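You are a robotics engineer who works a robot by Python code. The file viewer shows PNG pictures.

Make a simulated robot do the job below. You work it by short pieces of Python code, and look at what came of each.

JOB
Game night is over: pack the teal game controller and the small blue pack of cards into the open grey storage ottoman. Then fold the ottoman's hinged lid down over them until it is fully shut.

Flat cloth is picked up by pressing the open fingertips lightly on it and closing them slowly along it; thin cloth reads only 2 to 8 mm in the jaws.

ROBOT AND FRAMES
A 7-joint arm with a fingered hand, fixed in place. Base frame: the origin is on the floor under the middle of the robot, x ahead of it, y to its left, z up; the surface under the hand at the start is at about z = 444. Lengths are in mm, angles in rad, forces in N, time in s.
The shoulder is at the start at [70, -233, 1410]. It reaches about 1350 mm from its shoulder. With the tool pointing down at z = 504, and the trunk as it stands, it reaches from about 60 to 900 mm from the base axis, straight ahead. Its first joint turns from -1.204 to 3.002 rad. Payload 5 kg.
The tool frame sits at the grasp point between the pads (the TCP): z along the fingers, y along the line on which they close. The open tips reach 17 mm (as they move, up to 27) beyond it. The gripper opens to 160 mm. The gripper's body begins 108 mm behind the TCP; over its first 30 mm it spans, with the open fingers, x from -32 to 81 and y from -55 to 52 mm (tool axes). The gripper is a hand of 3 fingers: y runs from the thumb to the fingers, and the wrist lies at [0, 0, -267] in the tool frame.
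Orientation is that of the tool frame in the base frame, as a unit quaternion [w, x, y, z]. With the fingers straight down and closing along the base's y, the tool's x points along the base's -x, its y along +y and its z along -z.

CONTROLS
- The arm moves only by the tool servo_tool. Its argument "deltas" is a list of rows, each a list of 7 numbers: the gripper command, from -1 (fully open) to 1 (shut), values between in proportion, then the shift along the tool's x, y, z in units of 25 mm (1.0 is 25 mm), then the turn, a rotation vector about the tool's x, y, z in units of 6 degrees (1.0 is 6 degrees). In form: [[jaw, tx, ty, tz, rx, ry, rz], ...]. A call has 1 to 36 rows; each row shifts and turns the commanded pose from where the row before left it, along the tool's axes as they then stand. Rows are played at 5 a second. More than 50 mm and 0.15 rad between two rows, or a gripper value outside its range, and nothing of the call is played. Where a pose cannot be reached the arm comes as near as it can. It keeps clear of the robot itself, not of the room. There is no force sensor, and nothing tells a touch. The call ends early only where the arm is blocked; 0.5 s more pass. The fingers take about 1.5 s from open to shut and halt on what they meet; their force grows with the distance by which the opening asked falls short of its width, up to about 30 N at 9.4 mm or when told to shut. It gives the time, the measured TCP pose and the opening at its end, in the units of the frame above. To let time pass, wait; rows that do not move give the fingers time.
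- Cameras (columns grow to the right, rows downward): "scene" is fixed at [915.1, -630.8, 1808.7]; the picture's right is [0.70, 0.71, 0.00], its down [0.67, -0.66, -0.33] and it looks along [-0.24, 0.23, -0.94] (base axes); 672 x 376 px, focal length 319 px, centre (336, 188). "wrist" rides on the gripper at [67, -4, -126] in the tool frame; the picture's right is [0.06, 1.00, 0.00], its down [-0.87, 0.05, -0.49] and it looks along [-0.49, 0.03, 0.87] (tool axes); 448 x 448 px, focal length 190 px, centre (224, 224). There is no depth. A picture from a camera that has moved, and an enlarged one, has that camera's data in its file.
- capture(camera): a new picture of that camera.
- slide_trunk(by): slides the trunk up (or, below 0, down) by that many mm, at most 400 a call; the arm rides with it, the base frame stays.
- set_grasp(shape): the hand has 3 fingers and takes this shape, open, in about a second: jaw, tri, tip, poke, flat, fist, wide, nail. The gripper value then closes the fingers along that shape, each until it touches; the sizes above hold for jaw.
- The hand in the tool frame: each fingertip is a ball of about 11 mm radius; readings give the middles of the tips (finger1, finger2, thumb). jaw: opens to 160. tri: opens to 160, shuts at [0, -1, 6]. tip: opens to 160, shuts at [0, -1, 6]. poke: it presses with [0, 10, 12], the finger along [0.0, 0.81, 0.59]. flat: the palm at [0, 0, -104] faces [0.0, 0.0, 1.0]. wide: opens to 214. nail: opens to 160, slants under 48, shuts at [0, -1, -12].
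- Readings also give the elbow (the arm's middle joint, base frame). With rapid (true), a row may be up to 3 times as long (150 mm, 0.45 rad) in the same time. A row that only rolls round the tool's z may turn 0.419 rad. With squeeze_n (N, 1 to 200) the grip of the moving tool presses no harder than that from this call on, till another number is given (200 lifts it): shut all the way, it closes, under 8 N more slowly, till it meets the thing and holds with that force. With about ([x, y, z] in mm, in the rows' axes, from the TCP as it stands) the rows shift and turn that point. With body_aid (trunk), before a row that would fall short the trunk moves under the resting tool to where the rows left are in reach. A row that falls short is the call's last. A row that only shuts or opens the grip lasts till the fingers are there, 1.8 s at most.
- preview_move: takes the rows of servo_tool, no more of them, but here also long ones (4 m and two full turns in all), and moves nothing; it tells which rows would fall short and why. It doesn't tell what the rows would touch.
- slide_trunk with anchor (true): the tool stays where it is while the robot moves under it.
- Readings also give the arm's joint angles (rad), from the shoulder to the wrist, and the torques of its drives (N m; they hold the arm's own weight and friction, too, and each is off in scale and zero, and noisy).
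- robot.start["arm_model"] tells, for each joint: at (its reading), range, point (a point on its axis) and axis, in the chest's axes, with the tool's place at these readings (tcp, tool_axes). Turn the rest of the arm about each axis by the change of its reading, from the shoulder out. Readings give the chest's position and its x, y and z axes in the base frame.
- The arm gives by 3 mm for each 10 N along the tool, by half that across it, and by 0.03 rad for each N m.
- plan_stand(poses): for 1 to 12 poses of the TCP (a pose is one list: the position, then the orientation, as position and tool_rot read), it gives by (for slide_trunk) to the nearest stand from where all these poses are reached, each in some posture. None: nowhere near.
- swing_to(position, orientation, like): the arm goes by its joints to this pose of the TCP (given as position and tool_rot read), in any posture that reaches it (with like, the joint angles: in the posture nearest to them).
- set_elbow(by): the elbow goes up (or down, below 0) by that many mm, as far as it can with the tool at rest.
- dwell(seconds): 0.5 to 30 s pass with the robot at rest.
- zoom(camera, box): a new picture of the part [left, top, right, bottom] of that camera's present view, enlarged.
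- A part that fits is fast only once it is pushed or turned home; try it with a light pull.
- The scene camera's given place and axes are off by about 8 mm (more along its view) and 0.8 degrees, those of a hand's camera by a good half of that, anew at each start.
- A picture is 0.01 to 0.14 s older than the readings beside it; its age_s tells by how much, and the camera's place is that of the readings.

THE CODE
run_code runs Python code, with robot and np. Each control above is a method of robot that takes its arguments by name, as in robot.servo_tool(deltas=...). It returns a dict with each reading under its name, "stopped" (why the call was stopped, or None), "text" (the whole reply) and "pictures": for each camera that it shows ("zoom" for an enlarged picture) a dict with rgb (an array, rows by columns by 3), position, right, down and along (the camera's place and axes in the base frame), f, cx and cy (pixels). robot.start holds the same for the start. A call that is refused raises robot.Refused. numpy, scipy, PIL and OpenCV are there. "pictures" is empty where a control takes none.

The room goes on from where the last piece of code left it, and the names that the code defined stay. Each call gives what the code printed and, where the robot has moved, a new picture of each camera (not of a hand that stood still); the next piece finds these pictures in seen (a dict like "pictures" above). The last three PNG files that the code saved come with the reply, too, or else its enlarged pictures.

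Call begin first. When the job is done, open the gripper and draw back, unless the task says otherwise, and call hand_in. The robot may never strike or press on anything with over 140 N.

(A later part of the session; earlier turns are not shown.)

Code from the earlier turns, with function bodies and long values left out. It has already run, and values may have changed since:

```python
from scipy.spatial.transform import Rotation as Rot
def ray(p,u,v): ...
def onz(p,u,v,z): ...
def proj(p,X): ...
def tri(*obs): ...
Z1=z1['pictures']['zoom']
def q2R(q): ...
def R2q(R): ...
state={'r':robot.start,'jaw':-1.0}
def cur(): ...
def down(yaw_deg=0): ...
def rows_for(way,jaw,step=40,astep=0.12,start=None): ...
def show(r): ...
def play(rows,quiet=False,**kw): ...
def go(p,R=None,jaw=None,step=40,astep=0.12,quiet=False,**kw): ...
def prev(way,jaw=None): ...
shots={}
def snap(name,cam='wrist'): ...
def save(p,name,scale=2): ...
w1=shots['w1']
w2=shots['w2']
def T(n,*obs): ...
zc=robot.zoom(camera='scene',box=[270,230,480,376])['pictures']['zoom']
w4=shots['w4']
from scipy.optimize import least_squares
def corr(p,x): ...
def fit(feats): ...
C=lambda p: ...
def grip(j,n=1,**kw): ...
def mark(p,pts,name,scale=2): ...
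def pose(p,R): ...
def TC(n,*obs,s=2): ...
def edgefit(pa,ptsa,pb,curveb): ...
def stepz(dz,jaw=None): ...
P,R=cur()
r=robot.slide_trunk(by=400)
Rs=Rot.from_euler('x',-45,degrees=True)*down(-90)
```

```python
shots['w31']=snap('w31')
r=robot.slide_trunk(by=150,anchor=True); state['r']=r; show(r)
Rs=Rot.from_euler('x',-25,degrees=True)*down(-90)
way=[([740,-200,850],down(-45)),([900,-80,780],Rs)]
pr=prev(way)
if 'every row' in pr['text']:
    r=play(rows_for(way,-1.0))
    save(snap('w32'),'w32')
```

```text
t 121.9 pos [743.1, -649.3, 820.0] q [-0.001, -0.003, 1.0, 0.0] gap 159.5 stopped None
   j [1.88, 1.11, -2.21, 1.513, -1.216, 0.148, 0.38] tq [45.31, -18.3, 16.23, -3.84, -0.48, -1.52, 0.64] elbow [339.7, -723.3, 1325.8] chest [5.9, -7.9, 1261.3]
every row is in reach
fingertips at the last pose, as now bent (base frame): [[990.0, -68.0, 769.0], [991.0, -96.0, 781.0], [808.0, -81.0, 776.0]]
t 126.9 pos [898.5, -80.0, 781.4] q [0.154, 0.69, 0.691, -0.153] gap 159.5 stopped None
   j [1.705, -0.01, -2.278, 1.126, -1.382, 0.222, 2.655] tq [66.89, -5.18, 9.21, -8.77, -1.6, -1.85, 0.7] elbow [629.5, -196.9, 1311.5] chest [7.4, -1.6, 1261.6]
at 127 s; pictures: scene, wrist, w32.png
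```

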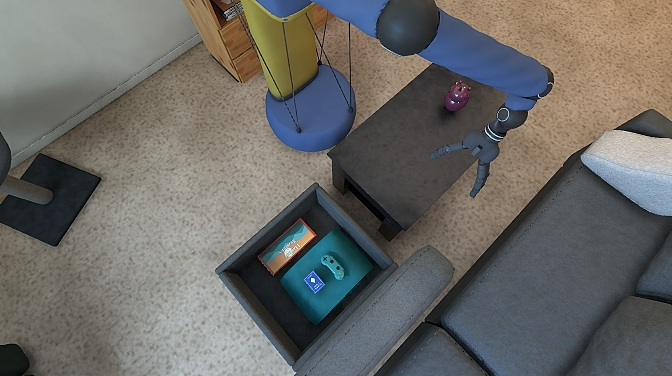

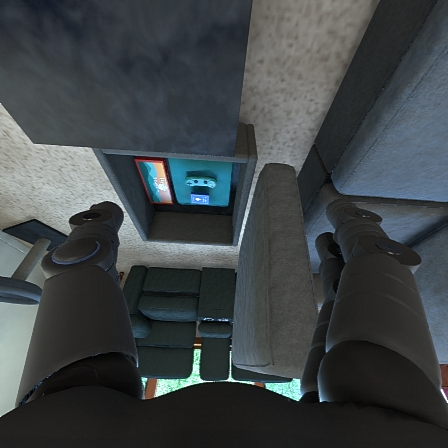

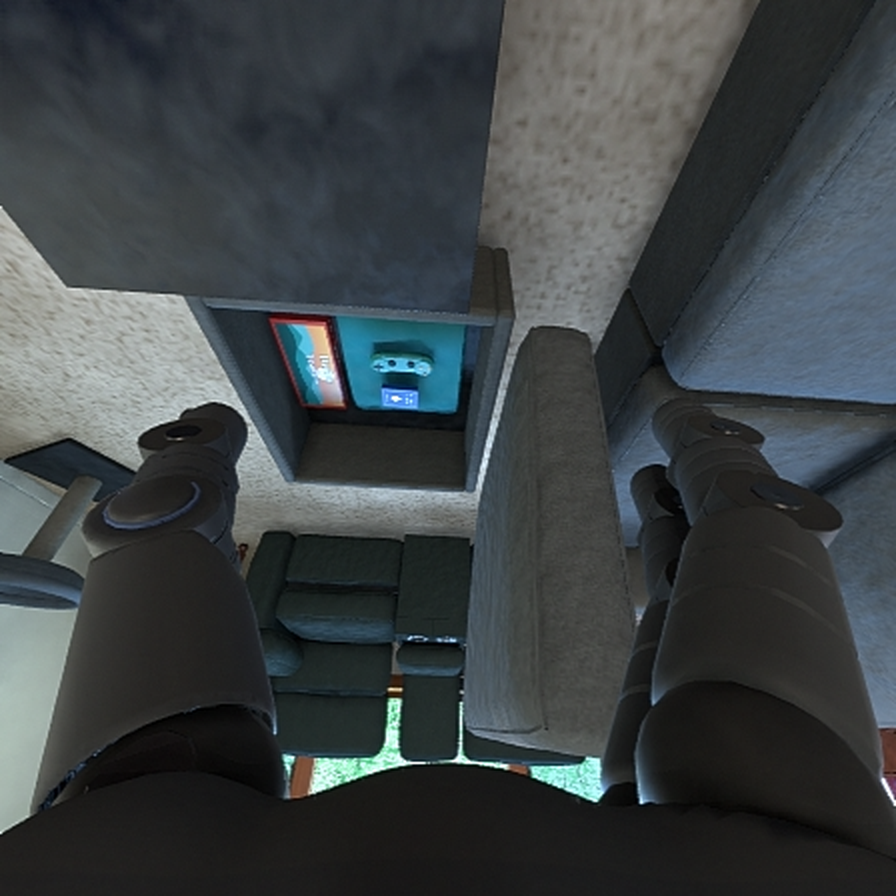

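```python
w32=shots['w32']
def ony(p,u,v,y):
    o,d=ray(p,u,v); return o+d*(y-o[1])/d[1]
way=[([1020,-100,830],Rs)]
pr=prev(way)
if 'every row' in pr['text']:
    r=play(rows_for(way,-1.0))
w33=snap('w33');save(w33,'w33')
z33=robot.zoom(camera='wrist',box=[150,110,310,270])['pictures']['zoom'];save(z33,'z33')
z34=robot.zoom(camera='wrist',box=[150,240,310,400])['pictures']['zoom'];save(z34,'z34')
```

```text
every row is in reach
fingertips at the last pose, as now bent (base frame): [[1111.0, -88.0, 818.0], [1112.0, -116.0, 830.0], [929.0, -101.0, 824.0]]
t 128.5 pos [1023.9, -97.5, 825.6] q [0.153, 0.69, 0.691, -0.153] gap 159.5 stopped None
   j [1.56, -0.248, -2.545, 0.353, -1.459, 0.543, 2.161] tq [69.34, -7.52, 2.0, -14.02, -0.95, -2.09, 0.71] elbow [611.2, -72.1, 1228.8] chest [8.0, -2.2, 1263.9]
at 129 s; pictures: scene, wrist, w33.png, z33.png, z34.png
```

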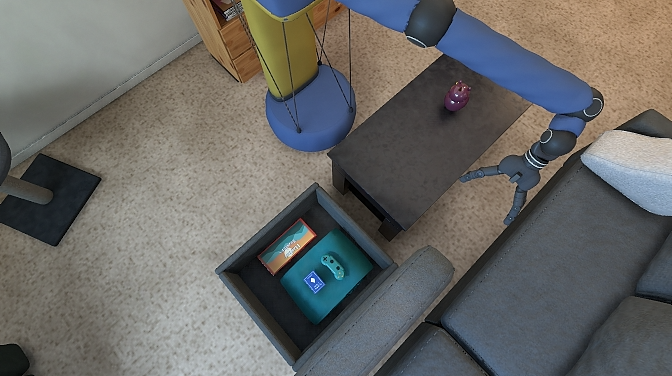

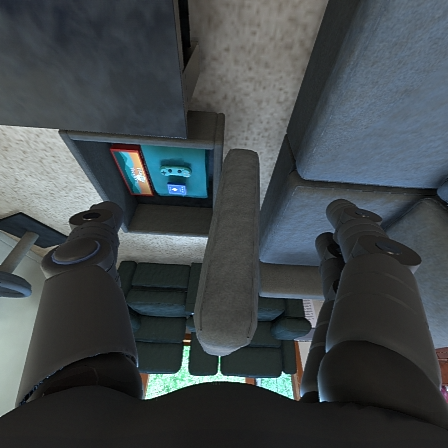

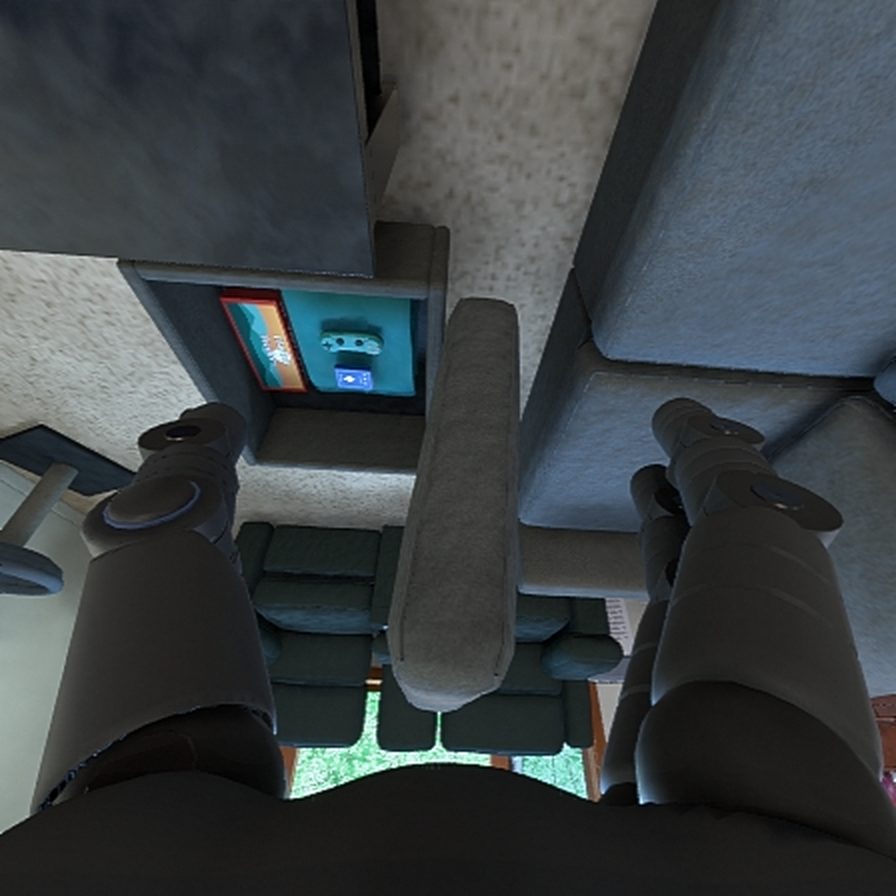

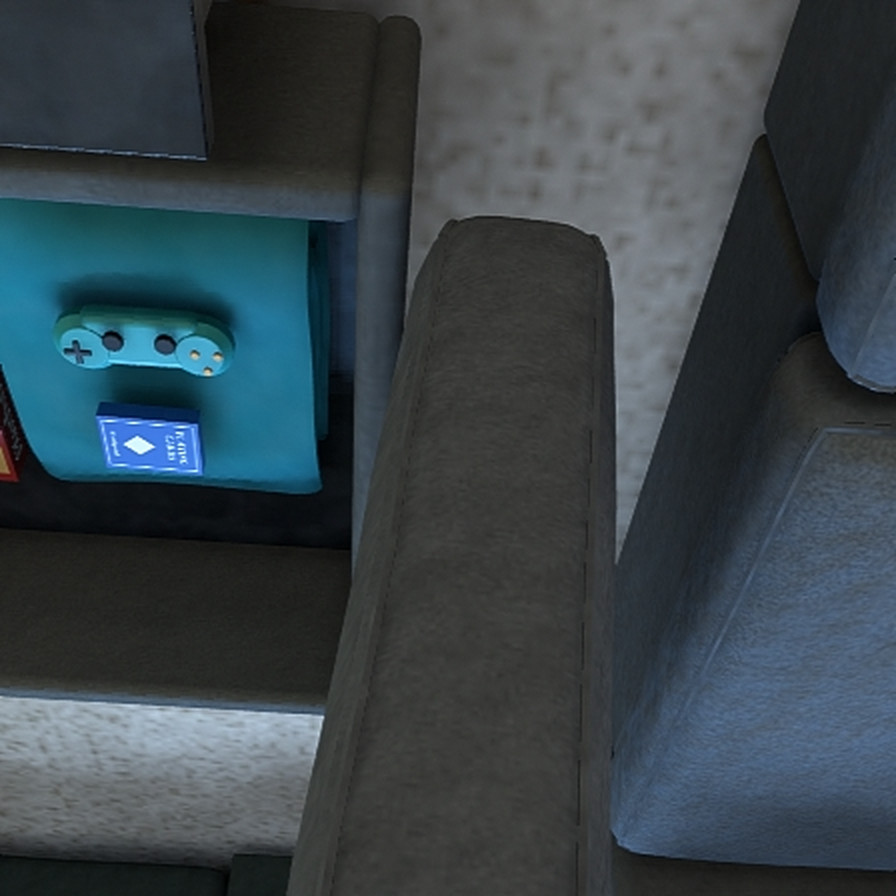

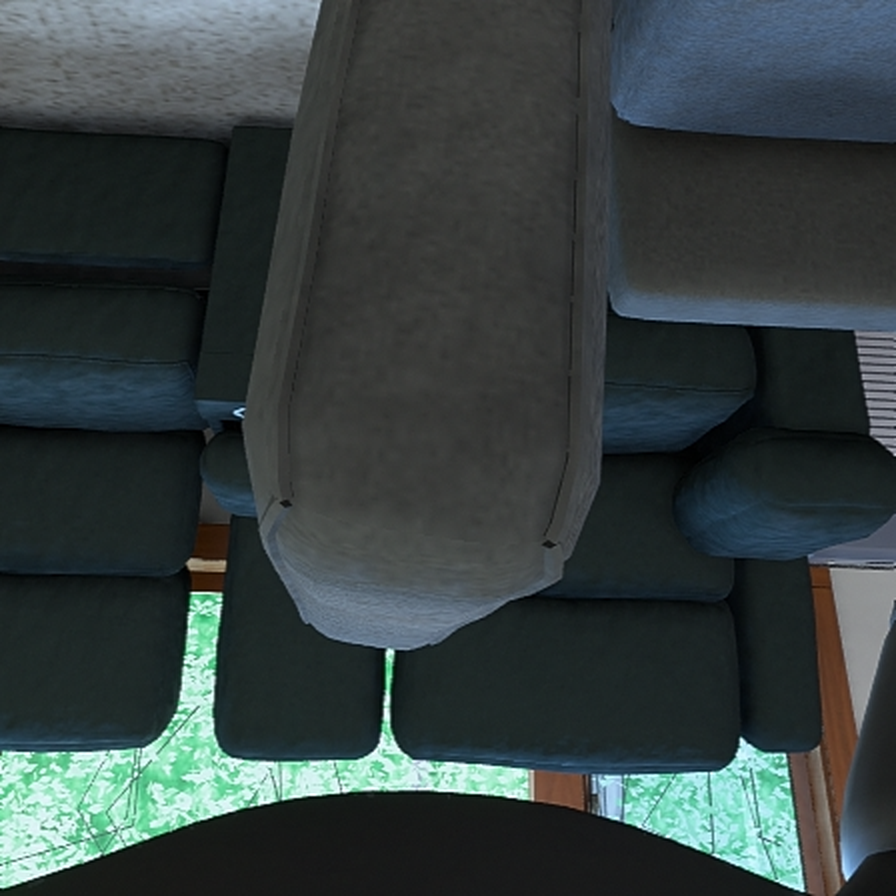

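```python
w31=shots['w31']
TC('seam top inner',(z34,286,504),(w32,541,730),(w2,617,602),(w1,436,556))
for y in (-340,-352):
    print('y',y)
    for n,p,u,v in [('seam top in',z34,286,504),('seam top out',z34,549,545),('seam bot in',z33,453,222),('seam bot out',z33,597,237),
                ('seam in mid',z33,400,520),('seam out mid',z33,587,520),('seam in hi',z34,320,220),('seam out hi',z34,574,220),
                ('bottom mid',z33,520,218),('backwall top out',z33,412,192),('backwall top in',z33,358,190),('backwall bottom',z33,418,20),('front corner',w33,120,262)]:
        print('  ',n,ony(C(p),u/2,v/2,y).round(0))
TC('ott far robot',(w1,139,118),(w2,288,172),(w31,198,6))
TC('ott near robot',(w1,457,142),(w2,586,194),(w31,700,56),(w33,120,262))
TC('ott far hinge',(w1,206,389),(w2,314,420),(w31,268,424),(w32,475,491))
TC('ott near hinge',(w1,442,403),(w2,539,434),(w31,590,446),(z33,412,195))
TC('table c2',(w33,373,276),(w32,471,311),(w4,374,507))
TC('lid bot near inner',(z33,453,222),(w1,440,419),(w2,538,448),(w32,531,328))
TC('lid top outer seam',(z34,549,545),(Z1,545,181),(zc,1081,203),s=2) if False else None
print('scene', ony(zc,960/2,83/2,-352), ony(zc,1081/2,203/2,-352))
```

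```text
seam top inner [ 996.4 -354.2  860.9] [3.5, 2.9, 7.3, 6.8]
y -340
   seam top in [1000. -340.  865.]
   seam top out [1078. -340.  873.]
   seam bot in [1045. -340.  336.]
   seam bot out [1130. -340.  341.]
   seam in mid [1022. -340.  577.]
   seam out mid [1109. -340.  570.]
   seam in hi [1003. -340.  779.]
   seam out hi [1091. -340.  774.]
   bottom mid [1085. -340.  327.]
   backwall top out [1019. -340.  307.]
   backwall top in [ 986. -340.  309.]
   backwall bottom [1016. -340.   80.]
   front corner [ 466. -340.  294.]
y -352
   seam top in [ 999. -352.  864.]
   seam top out [1080. -352.  872.]
   seam bot in [1045. -352.  317.]
   seam bot out [1134. -352.  322.]
   seam in mid [1022. -352.  566.]
   seam out mid [1112. -352.  558.]
   seam in hi [1002. -352.  774.]
   seam out hi [1094. -352.  770.]
   bottom mid [1087. -352.  307.]
   backwall top out [1019. -352.  287.]
   backwall top in [ 985. -352.  289.]
   backwall bottom [1016. -352.   53.]
   front corner [ 448. -352.  274.]
ott far robot [ 443.  -980.3  271.3] [2.2, 1.6, 1.3]
ott near robot [ 444.2 -350.6  273.1] [1.8, 3.4, 2.8, 3.3]
ott far hinge [1014.8 -988.3  267.9] [3.2, 4.0, 1.6, 5.5]
ott near hinge [1011.8 -351.8  280.8] [6.2, 4.5, 3.0, 9.0]
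table c2 [ 924.5 -249.5  436.9] [3.2, 3.9, 0.9]
lid bot near inner [1042.5 -355.5  307.9] [3.7, 4.4, 4.3, 2.3]
scene [ 997.793 -352.     941.457] [1082.61  -352.     932.387]
at 129 s; pictures: none, as the robot has not moved
```

```python
H=np.array([1034.,282.])
def lidpt(th,s,n,y):
    t=np.radians(th)
    return np.array([H[0]-s*np.cos(t)+n*np.sin(t),y,H[1]+s*np.sin(t)+n*np.cos(t)])
def lidR(th,yaw=90):
    return Rot.from_euler('y',-(90-th),degrees=True)*down(yaw)
print(lidR(0).as_matrix().round(2),lidpt(85,560,58,-540),lidpt(0,560,58,-540))
AM=robot.start['arm_model']
PTS=np.array(AM['point']);AX=np.array(AM['axis']);AT=np.array(AM['at']);RG=np.array(AM['range'])
def fk(q):
    R=np.eye(3);t=np.zeros(3);js=[]
    for i in range(7):
        js.append(R@PTS[i]+t)
        Ri=Rot.from_rotvec(AX[i]/np.linalg.norm(AX[i])*(q[i]-AT[i])).as_matrix()
        t=t+R@(PTS[i]-Ri@PTS[i]);R=R@Ri
    return R@np.array(AM['tcp'])+t,R@np.array(AM['tool_axes']).T,js
r=state['r'];p,Rm,js=fk(r['joint angles']);print(p+r['chest position'],r['position'],js[3]+r['chest position'],r['elbow']);print(Rm.round(2),cur()[1].as_matrix().round(2))
def ik(p,R,cz,q0):
    c=np.array([5,-4,cz]);mid=RG.mean(1);hw=(RG[:,1]-RG[:,0])/2
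    def res(q):
        pp,Rm,_=fk(q)
        return np.concatenate([(pp+c-p),300*Rot.from_matrix(Rm@R.as_matrix().T).as_rotvec(),2*(q-q0),2*((q-mid)/hw)**3])
    s=least_squares(res,np.clip(q0,RG[:,0]+1e-3,RG[:,1]-1e-3),bounds=(RG[:,0],RG[:,1]))
    return s.x,np.linalg.norm(s.fun[:6])
for y in (-520,-620):
  for cz in (1100,1250,1400):
    q=np.array([1.7,0.7,-2.2,1.0,-1.3,0.3,-1.0]);print('y',y,'cz',cz)
    for th in (85,70,55,40,25,10,3):
        q,e=ik(lidpt(th,560,58,y),lidR(th),cz,q)
        print('  ',th,q.round(2),round(e,1),(fk(q)[2][3]+[5,-4,cz]).round(0))
```

```text
[[ 0. -0.  1.]
 [-1.  0.  0.]
 [-0. -1. -0.]] [1042.972 -540.     844.924] [ 474. -540.  340.]
[1023.147  -95.951  838.625] [1023.9, -97.5, 825.6] [ 610.312  -72.953 1230.522] [611.2, -72.1, 1228.8]
[[ 0.    1.    0.01]
 [ 0.91  0.   -0.42]
 [-0.42  0.01 -0.91]] [[-0.    1.    0.  ]
 [ 0.91  0.   -0.42]
 [-0.42 -0.   -0.91]]
y -520 cz 1100
   85 [ 1.85  0.43 -2.38  0.62 -1.26  0.69 -1.34] 0.1 [ 576. -444. 1222.]
   70 [ 2.    0.98 -2.12  1.56 -1.1   0.06 -0.99] 0.0 [ 384. -682. 1229.]
   55 [ 1.85  1.36 -1.97  2.03 -0.93 -0.36 -1.  ] 0.0 [ 216. -776. 1131.]
   40 [ 1.5   1.64 -2.02  2.26 -0.22 -0.63 -1.47] 0.0 [  64. -796. 1087.]
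   25 [ 0.86  1.49 -2.09  2.17  0.93 -0.47 -2.06] 0.1 [ 113. -791. 1040.]
   10 [ 0.23  1.18 -1.73  1.78  1.39 -0.19 -2.14] 0.0 [ 119. -740.  862.]
   3 [-0.08  1.01 -1.35  1.53  1.37  0.02 -2.09] 0.0 [  52. -690.  773.]
y -520 cz 1250
   85 [ 1.67  0.46 -2.25  0.61 -1.15  0.55 -1.31] 0.1 [ 584. -456. 1281.]
   70 [ 1.73  0.99 -2.01  1.52 -0.97 -0.07 -1.04] 0.0 [ 401. -685. 1291.]
   55 [ 1.51  1.32 -1.92  1.95 -0.64 -0.46 -1.15] 0.0 [ 239. -769. 1230.]
   40 [ 1.07  1.46 -1.96  2.08  0.22 -0.61 -1.65] 0.0 [ 148. -787. 1194.]
   25 [ 0.53  1.27 -1.89  1.88  1.03 -0.42 -2.01] 0.0 [ 160. -759. 1073.]
   10 [ 0.07  0.95 -1.55  1.37  1.32 -0.1  -1.98] 0.0 [  96. -668.  896.]
   3 [-0.1   0.71 -1.2   1.02  1.3   0.21 -1.9 ] 0.0 [  37. -575.  805.]
y -520 cz 1400
   85 [ 1.47  0.38 -2.36  0.44 -0.94  0.65 -1.22] 0.1 [ 595. -415. 1326.]
   70 [ 1.54  0.93 -2.06  1.41 -0.75 -0.11 -1.07] 0.0 [ 430. -663. 1374.]
   55 [ 1.27  1.21 -1.96  1.78 -0.34 -0.48 -1.27] 0.0 [ 283. -747. 1323.]
   40 [ 0.83  1.25 -1.94  1.82  0.46 -0.55 -1.7 ] 0.0 [ 214. -756. 1253.]
   25 [ 0.37  1.04 -1.81  1.51  1.05 -0.34 -1.89] 0.0 [ 175. -701. 1107.]
   10 [ 0.03  0.62 -1.45  0.74  1.28  0.06 -1.71] 0.1 [  91. -528.  923.]
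   3 [-0.01  0.26 -0.2   0.29  0.54  1.19 -2.37] 0.3 [ 100. -369.  856.]
y -620 cz 1100
   85 [ 1.77  0.41 -2.57  0.35 -1.24  0.92 -1.51] 7.0 [ 588. -435. 1176.]
   70 [ 2.03  1.04 -2.18  1.43 -1.07  0.13 -1.16] 0.0 [ 358. -700. 1224.]
   55 [ 1.88  1.46 -1.99  1.91 -0.9  -0.25 -1.2 ] 0.0 [ 164. -787. 1119.]
   40 [ 1.58  1.74 -2.05  2.13 -0.26 -0.42 -1.54] 0.0 [   6. -792. 1085.]
   25 [ 1.01  1.61 -2.18  2.05  0.78 -0.31 -1.89] 0.0 [  65. -796. 1080.]
   10 [ 0.31  1.25 -1.84  1.65  1.38 -0.16 -1.93] 0.0 [ 124. -756.  901.]
   3 [-0.03  1.07 -1.43  1.38  1.4   0.02 -1.88] 0.0 [  67. -709.  802.]
y -620 cz 1250
   85 [ 1.61  0.41 -2.57  0.36 -1.01  0.9  -1.33] 0.5 [ 592. -440. 1244.]
   70 [ 1.81  1.03 -2.17  1.41 -0.88  0.05 -1.16] 0.0 [ 379. -699. 1309.]
   55 [ 1.59  1.4  -2.01  1.83 -0.58 -0.31 -1.29] 0.0 [ 196. -781. 1241.]
   40 [ 1.17  1.54 -2.04  1.96  0.17 -0.41 -1.63] 0.0 [ 108. -794. 1218.]
   25 [ 0.61  1.35 -1.98  1.76  0.97 -0.3  -1.84] 0.0 [ 148. -773. 1115.]
   10 [ 0.1   1.   -1.6   1.23  1.32 -0.07 -1.79] 0.0 [ 103. -685.  918.]
   3 [-0.08  0.73 -1.21  0.82  1.32  0.25 -1.68] 0.0 [  50. -582.  810.]
y -620 cz 1400
   85 [ 1.4   0.38 -2.57  0.23 -0.78  0.9  -1.18] 8.8 [ 585. -422. 1282.]
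   70 [ 1.59  0.97 -2.18  1.3  -0.67  0.03 -1.16] 0.0 [ 414. -677. 1388.]
   55 [ 1.32  1.28 -2.02  1.67 -0.29 -0.31 -1.35] 0.0 [ 252. -762. 1340.]
   40 [ 0.87  1.32 -1.98  1.71  0.42 -0.37 -1.63] 0.0 [ 191. -769. 1282.]
   25 [ 0.39  1.1  -1.83  1.39  1.01 -0.24 -1.73] 0.0 [ 168. -718. 1134.]
   10 [ 0.01  0.58 -1.26  0.49  1.23  0.28 -1.55] 0.2 [  86. -510.  912.]
   3 [ 0.06  0.36 -0.05  0.14  0.02  1.29 -2.76] 12.3 [ 141. -431.  880.]
at 129 s; pictures: none, as the robot has not moved
```

```python
way=[([880,-120,880],down(-70)),([820,-280,1000],down(10)),([900,-480,1000],lidR(80)),(lidpt(85,690,58,-520),lidR(82))]
pr=prev(way)
if 'every row' in pr['text']:
    r=play(rows_for(way,-1.0,step=35))
    save(snap('w34'),'w34')
```

```text
every row is in reach
fingertips at the last pose, as now bent (base frame): [[936.0, -536.0, 958.0], [935.0, -506.0, 957.0], [1116.0, -521.0, 986.0]]
t 136.7 pos [1023.8, -519.4, 976.9] q [0.05, -0.705, 0.705, -0.05] gap 159.5 stopped None
   j [1.902, 0.592, -2.25, 0.93, -1.183, 0.456, -1.192] tq [64.04, -14.48, 10.97, -9.53, 0.2, -1.63, 0.72] elbow [533.7, -519.8, 1396.2] chest [7.7, -5.1, 1262.6]
at 137 s; pictures: scene, wrist, w34.png
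```

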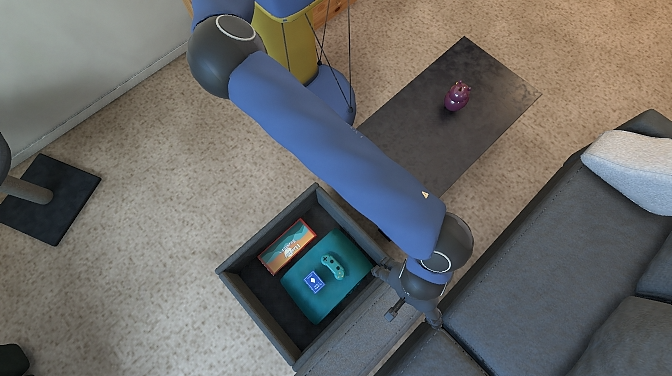

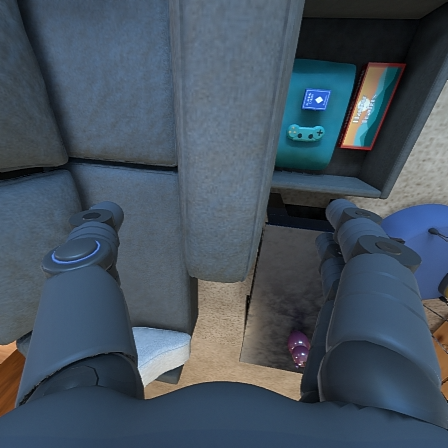

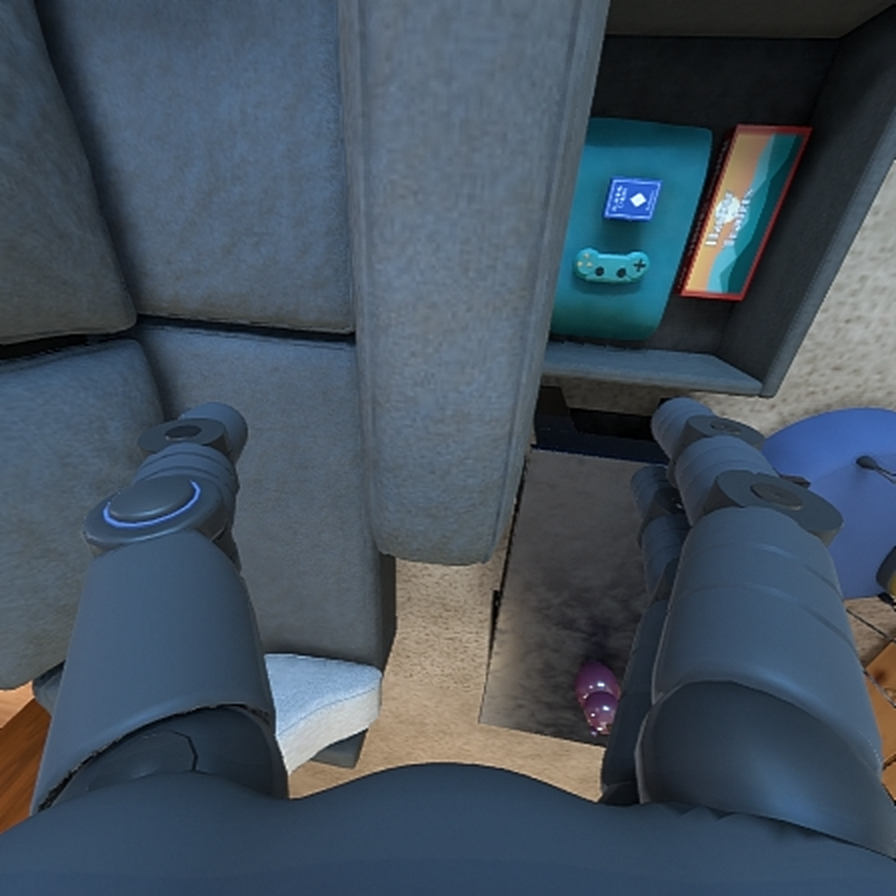

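```python
w34=shots['w34']
def lidmarks(th):
    return [lidpt(th,s,n,y) for s,n in ((582,14),(582,102),(594,58)) for y in (-360,-440,-520,-600)]
mark(C(w34),lidmarks(85.2),'m1')
r=go(lidpt(85,630,58,-520),lidR(85),step=20)
w35=snap('w35')
mark(C(w35),lidmarks(85.2),'m2')
save(w35,'w35')
```

```text
t 138.5 pos [1039.4, -521.4, 914.2] q [0.034, -0.706, 0.706, -0.031] gap 159.5 stopped None
   j [1.773, 0.518, -2.222, 0.742, -1.208, 0.494, -1.285] tq [67.7, -12.29, 9.15, -10.25, -0.16, -1.57, 0.72] elbow [567.0, -483.7, 1342.7] chest [8.1, -6.1, 1264.7]
at 139 s; pictures: scene, wrist, m1.png, m2.png, w35.png
```

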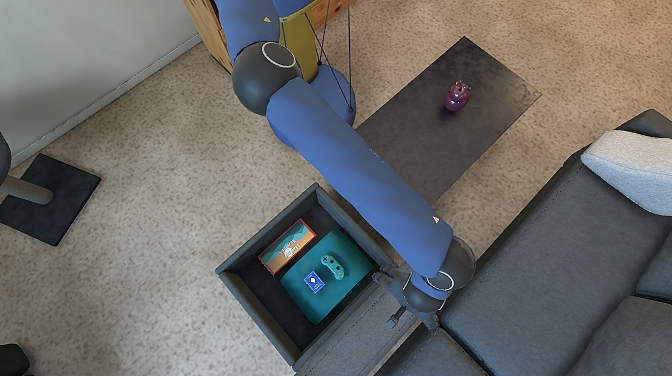

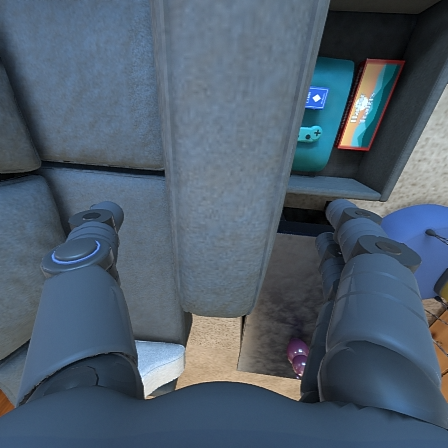

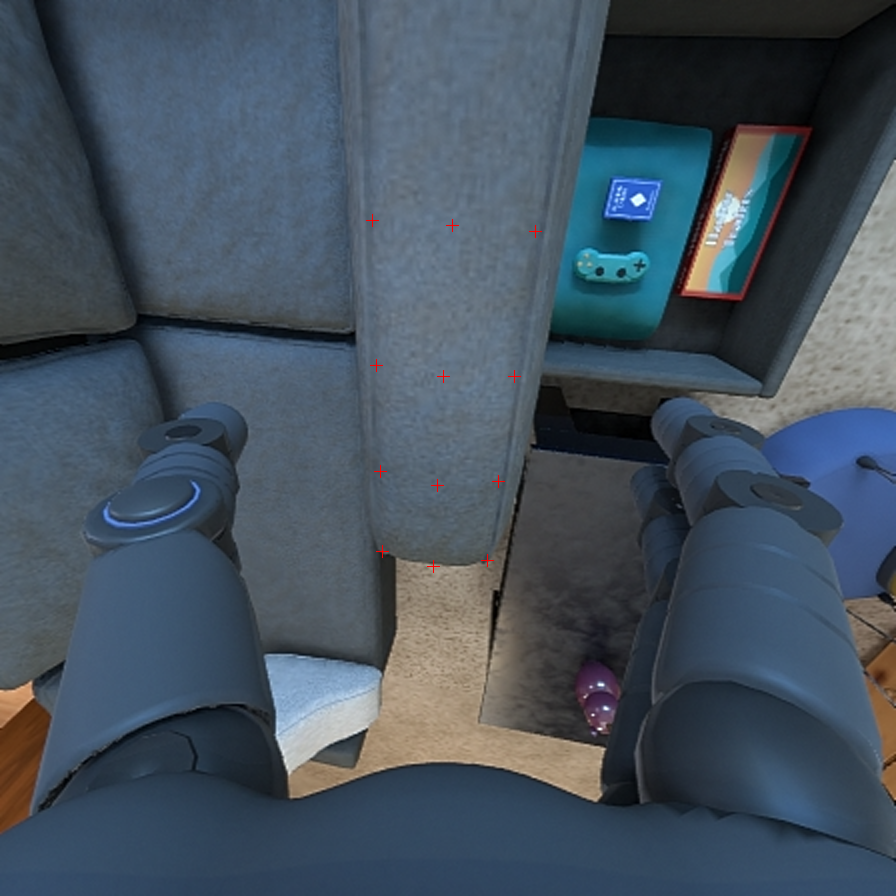

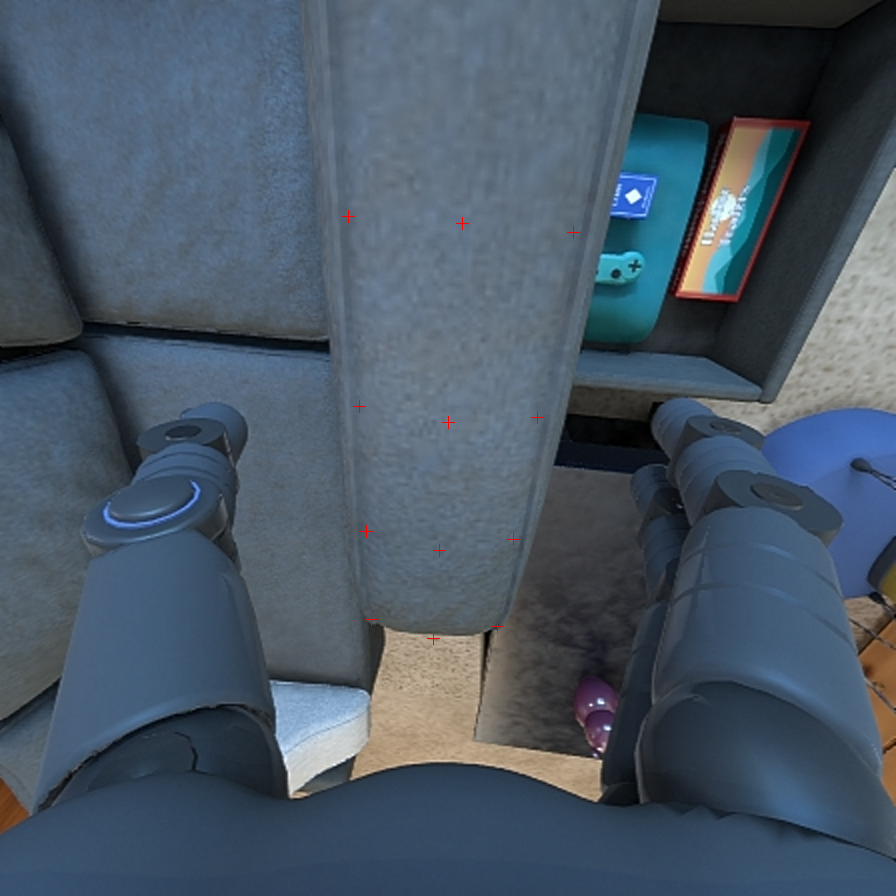

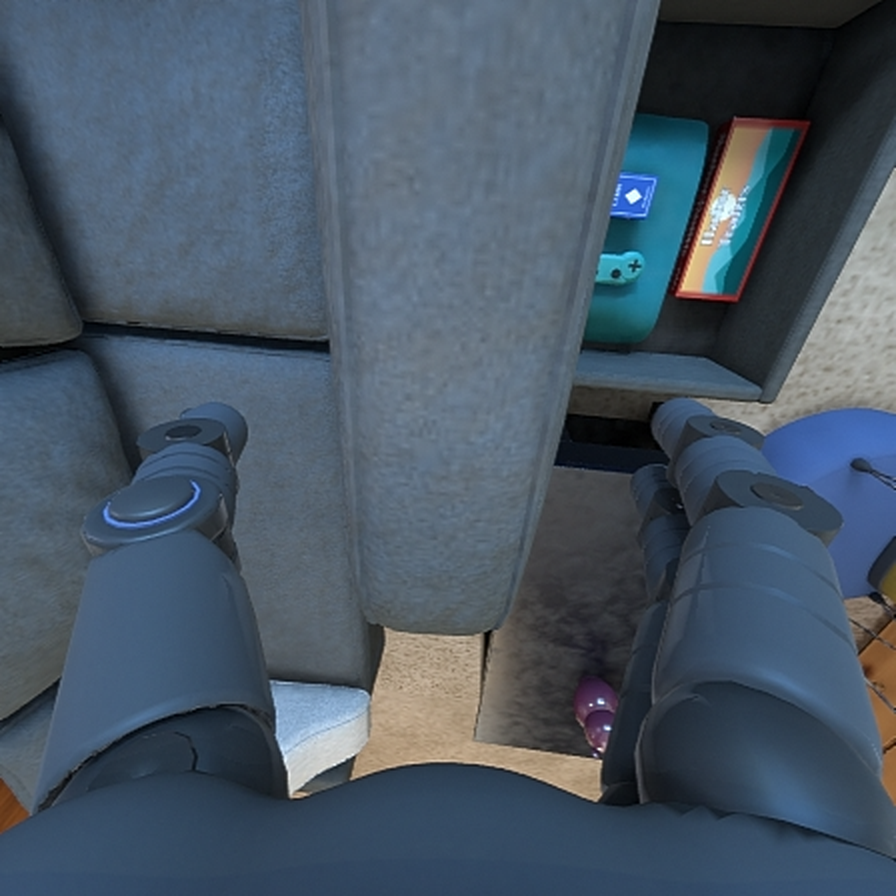

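```python
r=go(lidpt(85.2,562,58,-520),lidR(85),step=15)
print(lidpt(85.2,562,58,-520))
r=grip(-0.6)
save(snap('w36'),'w36')
r=grip(1.0,squeeze_n=15)
r=grip(1.0,3)
r=grip(1.0,3)
show(r)
save(snap('w37'),'w37')
```

```text
t 140.1 pos [1043.3, -518.2, 847.5] q [-0.03, 0.707, -0.706, 0.031] gap 159.5 stopped None
   j [1.682, 0.485, -2.222, 0.67, -1.154, 0.496, -1.285] tq [67.92, -8.8, 8.51, -10.46, 0.03, -1.58, 0.72] elbow [578.6, -468.1, 1300.0] chest [8.0, -6.0, 1264.7]
[1044.77  -520.     846.882]
jaw -0.6 gap 127.6 tips [[15.2, 75.1, 5.8], [-14.9, 75.0, 5.7], [-0.1, -75.8, 5.2]] pos [1043.5, -518.2, 847.4]
jaw 1.0 gap 121.3 tips [[15.1, 71.0, 6.1], [-15.1, 71.0, 5.8], [-0.2, -72.3, 5.3]] pos [1042.9, -518.3, 847.5]
jaw 1.0 gap 120.3 tips [[15.1, 71.0, 6.1], [-15.1, 71.0, 5.8], [-0.2, -72.3, 5.3]] pos [1042.9, -518.3, 847.5]
jaw 1.0 gap 120.3 tips [[15.1, 71.0, 6.1], [-15.1, 71.0, 5.8], [-0.2, -72.3, 5.3]] pos [1042.9, -518.3, 847.5]
t 144.7 pos [1042.9, -518.3, 847.5] q [-0.03, 0.707, -0.706, 0.032] gap 120.3 stopped None
   j [1.682, 0.487, -2.22, 0.675, -1.152, 0.492, -1.283] tq [69.1, -10.05, 9.64, -10.31, 0.95, -1.84, 0.73] elbow [580.9, -468.9, 1298.9] chest [7.7, -6.0, 1264.7]
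at 145 s; pictures: scene, wrist, w36.png, w37.png
```

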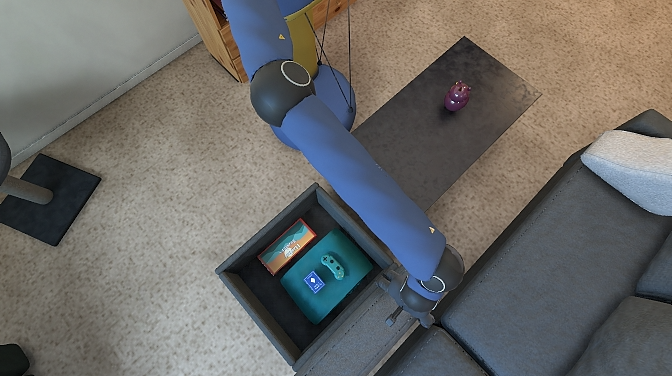

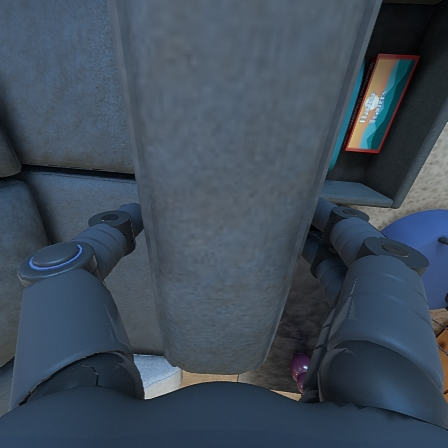

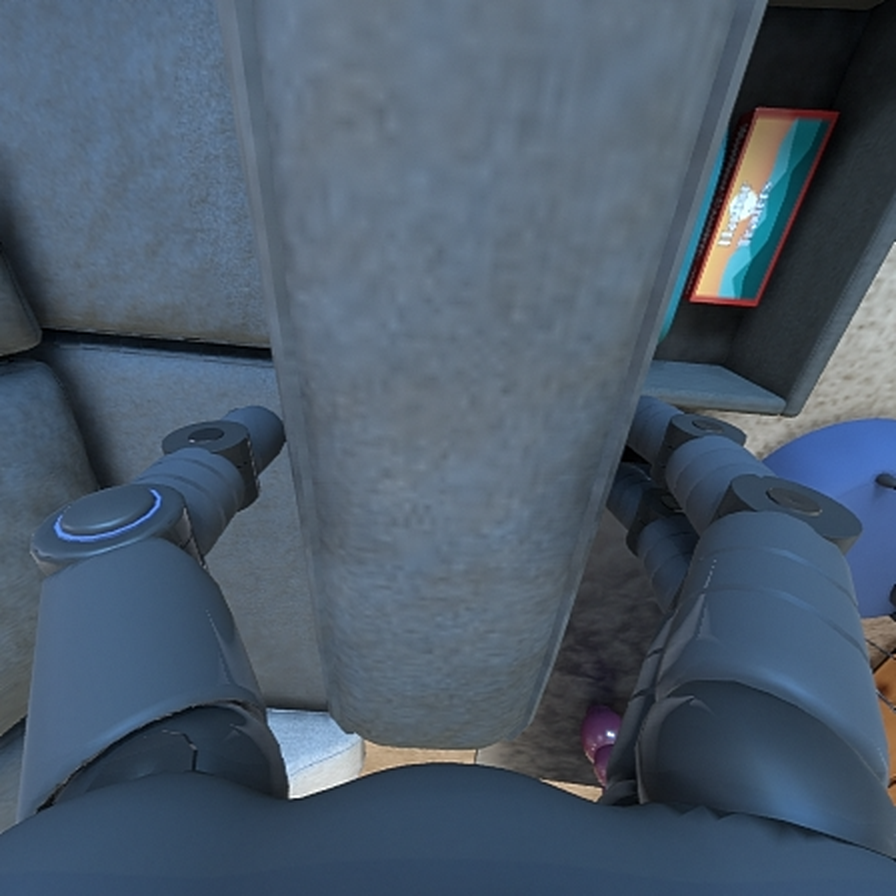

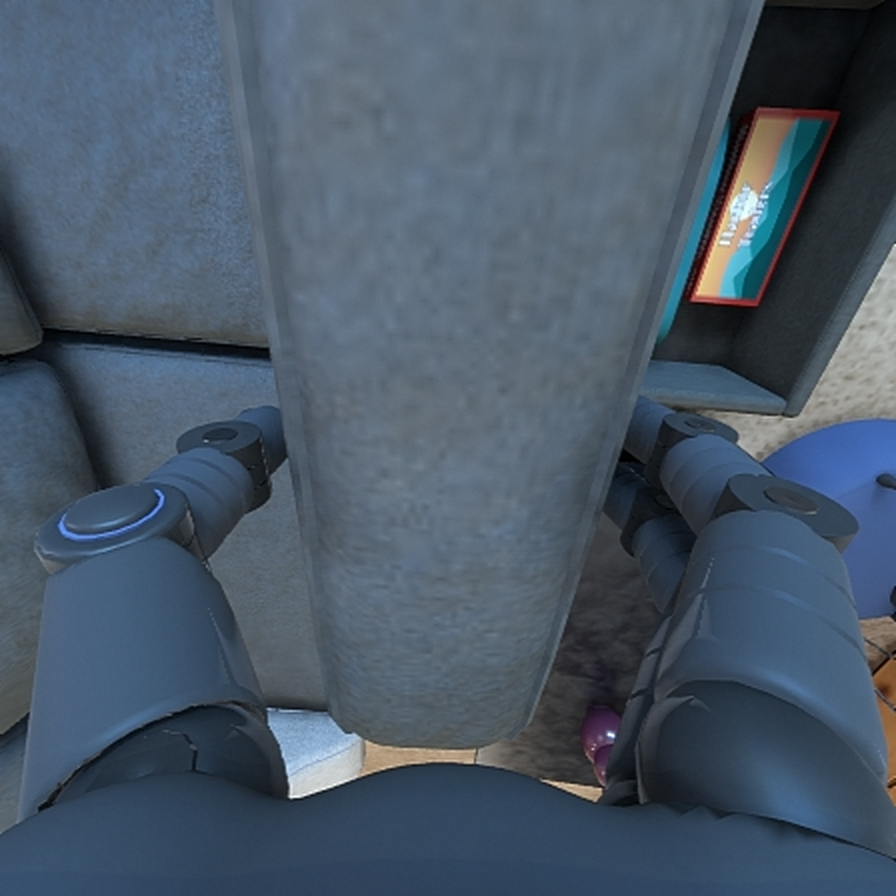

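```python
def arc(th0,th1,s=562,n=58,y=-519,d=1.5):
    k=max(1,int(np.ceil(abs(th1-th0)/d)))
    return [(lidpt(t,s,n,y),lidR(t)) for t in np.linspace(th0,th1,k+1)[1:]]
rows=rows_for(arc(85.2,2,d=3),1.0,step=50)
print(len(rows),robot.preview_move(deltas=rows)['text'])
r=play(rows_for(arc(85.2,75,d=1.2),1.0),squeeze_n=20)
print(lidpt(75,562,58,-519),r['fingertips'])
save(snap('w38'),'w38')
```

```text
28 every row is in reach
fingertips at the last pose, as now bent (base frame): [[475.0, -535.0, 291.0], [475.0, -505.0, 291.0], [479.0, -520.0, 434.0]]
t 146.9 pos [942.0, -518.4, 842.7] q [-0.094, 0.702, -0.7, 0.093] gap 119.3 stopped None
   j [1.766, 0.864, -2.086, 1.349, -1.005, 0.072, -1.052] tq [50.42, -12.23, 12.04, -5.59, -0.55, -2.11, 0.73] elbow [457.3, -637.8, 1324.3] chest [4.7, -5.5, 1264.7]
[ 944.567 -519.     839.862] [[15.2, 70.1, 7.4], [-15.0, 69.7, 7.2], [0.1, -73.0, 4.2]]
at 147 s; pictures: scene, wrist, w38.png
```

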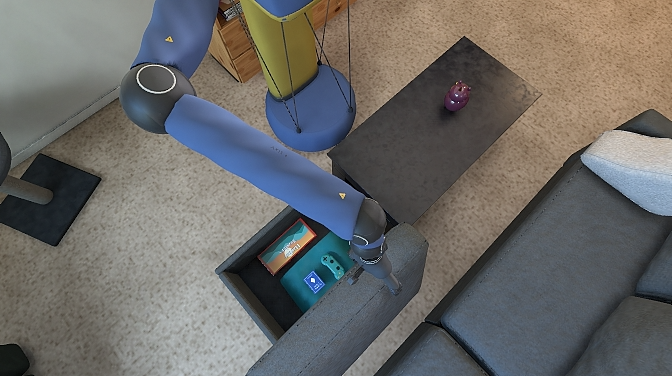

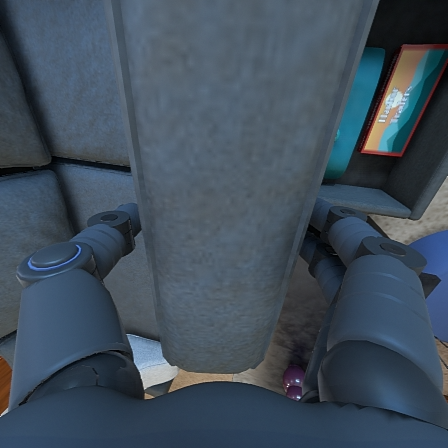

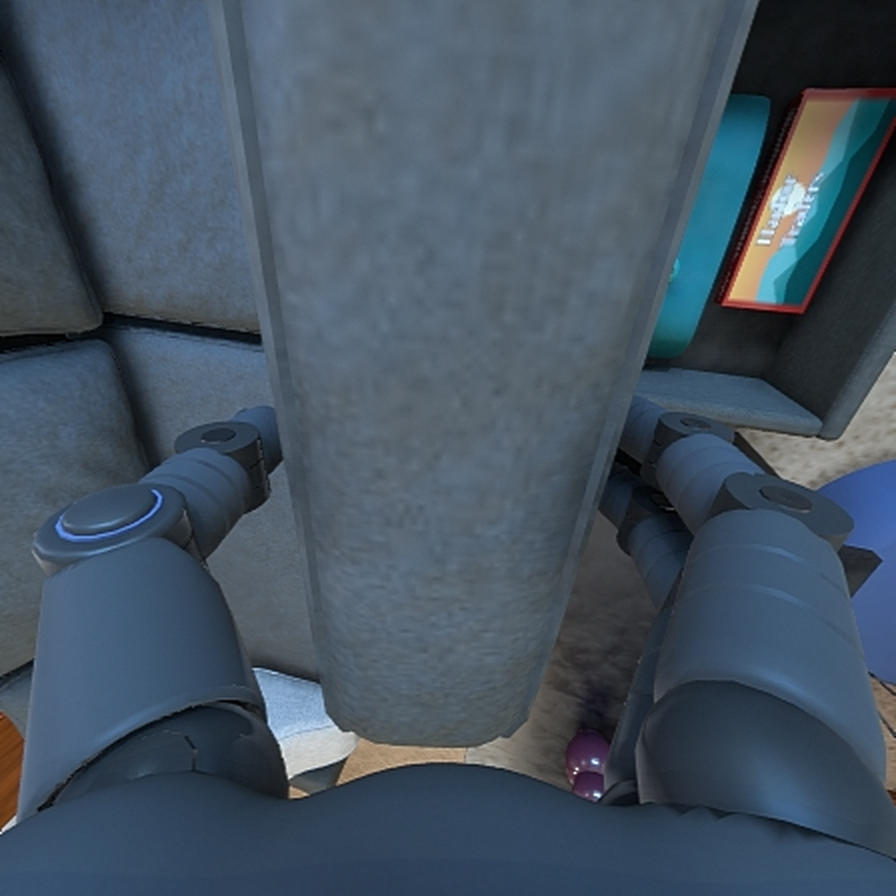

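```python
def swing(th0,th1,d=1.3,**kw):
    k={a:kw.pop(a) for a in ('s','n','y') if a in kw}
    st=(lidpt(th0,k.get('s',562),k.get('n',58),k.get('y',-519)),lidR(th0))
    r=play(rows_for(arc(th0,th1,d=d,**k),state['jaw'],start=st),**kw)
    P,R=cur()
    print('  nominal',lidpt(th1,562,58,-519).round(1),'rot err deg',np.degrees((lidR(th1).inv()*R).as_rotvec()).round(1),r['fingertips'])
    return r
r=swing(75,55)
save(snap('w39'),'w39')
if not r['stopped'] and 115<r['finger_gap']<126:
    r=swing(55,40)
    save(snap('w40'),'w40')
```

```text
t 150.5 pos [754.8, -516.7, 779.6] q [0.215, -0.673, 0.674, -0.215] gap 119.3 stopped None
   j [1.689, 1.307, -2.145, 1.976, -0.578, -0.478, -1.124] tq [32.95, -13.31, 15.55, -3.1, 1.82, -2.32, 0.65] elbow [246.4, -765.5, 1262.4] chest [0.9, -6.6, 1264.4]
  nominal [ 759.2 -519.   775.6] rot err deg [0.4 0.  0.1] [[14.8, 71.1, 6.4], [-14.9, 70.7, 6.4], [-0.2, -71.4, 5.1]]
t 153.7 pos [633.7, -518.8, 690.6] q [0.302, -0.639, 0.64, -0.301] gap 121.1 stopped None
   j [1.377, 1.45, -2.306, 2.108, 0.293, -0.628, -1.665] tq [29.33, 1.98, 16.84, -1.08, 3.92, -3.04, 0.77] elbow [156.8, -787.8, 1210.7] chest [1.0, -6.8, 1253.6]
  nominal [ 640.8 -519.   687.7] rot err deg [ 0.5 -0.   0.1] [[15.0, 72.2, 6.0], [-15.2, 72.4, 6.7], [0.3, -71.1, 5.2]]
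at 154 s; pictures: scene, wrist, w39.png, w40.png
```

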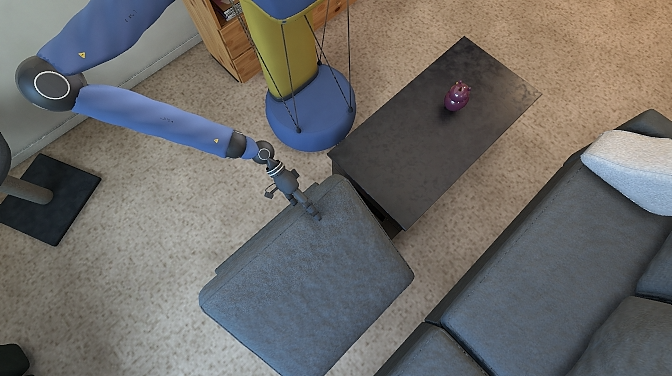

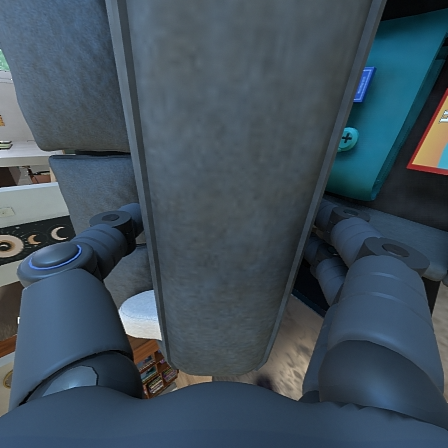

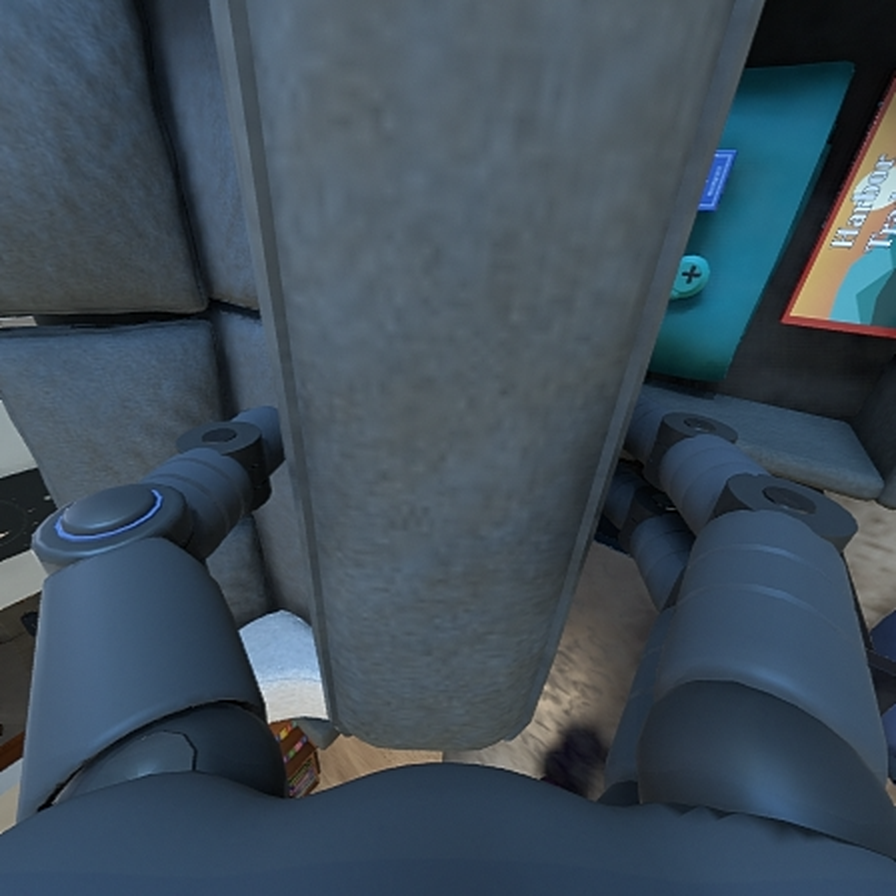

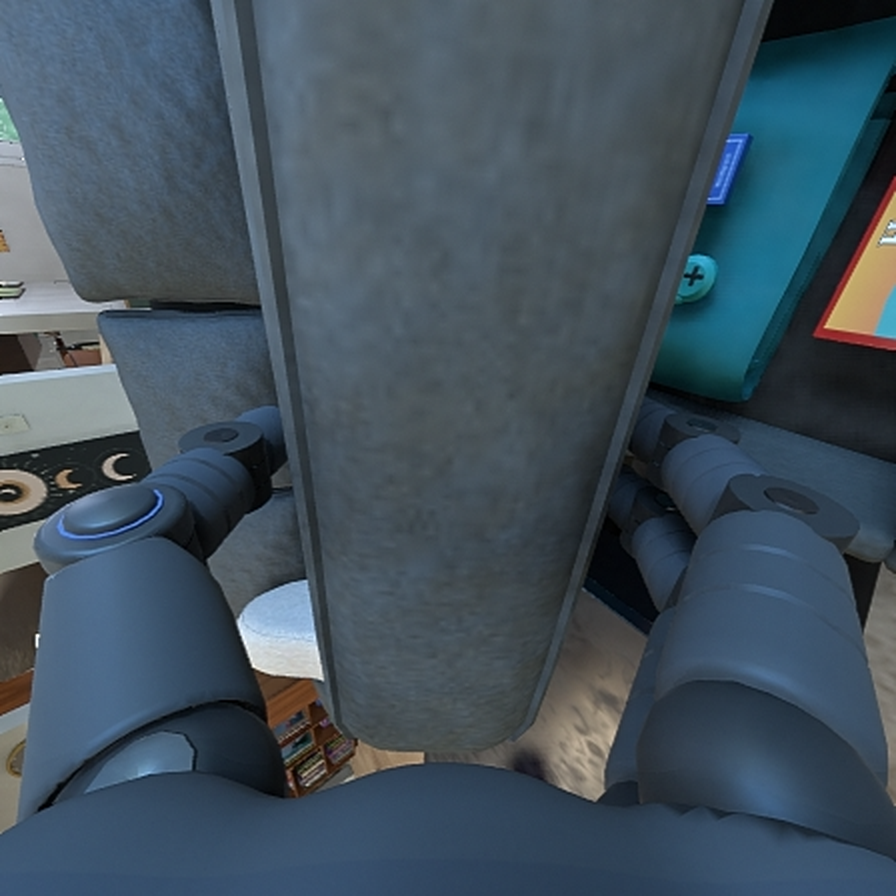

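```python
r=swing(40,25,squeeze_n=25)
save(snap('w41'),'w41')
if not r['stopped'] and 115<r['finger_gap']<127:
    r=swing(25,13,d=1.0)
    save(snap('w42'),'w42')
```

```text
t 156.7 pos [542.4, -519.5, 569.8] q [0.384, -0.594, 0.595, -0.383] gap 120.3 stopped None
   j [0.688, 1.223, -2.138, 1.857, 1.155, -0.442, -2.007] tq [31.97, 27.92, 13.94, 1.31, 5.64, -2.19, 0.96] elbow [195.2, -748.0, 1079.4] chest [1.7, -6.7, 1261.1]
  nominal [ 549.2 -519.   572.1] rot err deg [ 0.7 -0.   0.1] [[15.0, 72.2, 6.0], [-15.2, 72.4, 6.7], [0.1, -70.3, 4.8]]
t 159.6 pos [494.1, -519.7, 462.3] q [0.442, -0.551, 0.551, -0.444] gap 120.6 stopped None
   j [0.213, 0.998, -1.756, 1.463, 1.368, -0.208, -1.998] tq [22.92, 29.41, 7.25, 6.86, 5.59, 0.23, 0.74] elbow [132.2, -685.7, 932.7] chest [1.7, -8.5, 1261.8]
  nominal [ 499.5 -519.   464.9] rot err deg [ 0.6  0.1 -0.1] [[14.9, 72.7, 5.6], [-15.2, 72.4, 6.7], [0.1, -70.3, 4.8]]
at 160 s; pictures: scene, wrist, w41.png, w42.png
```

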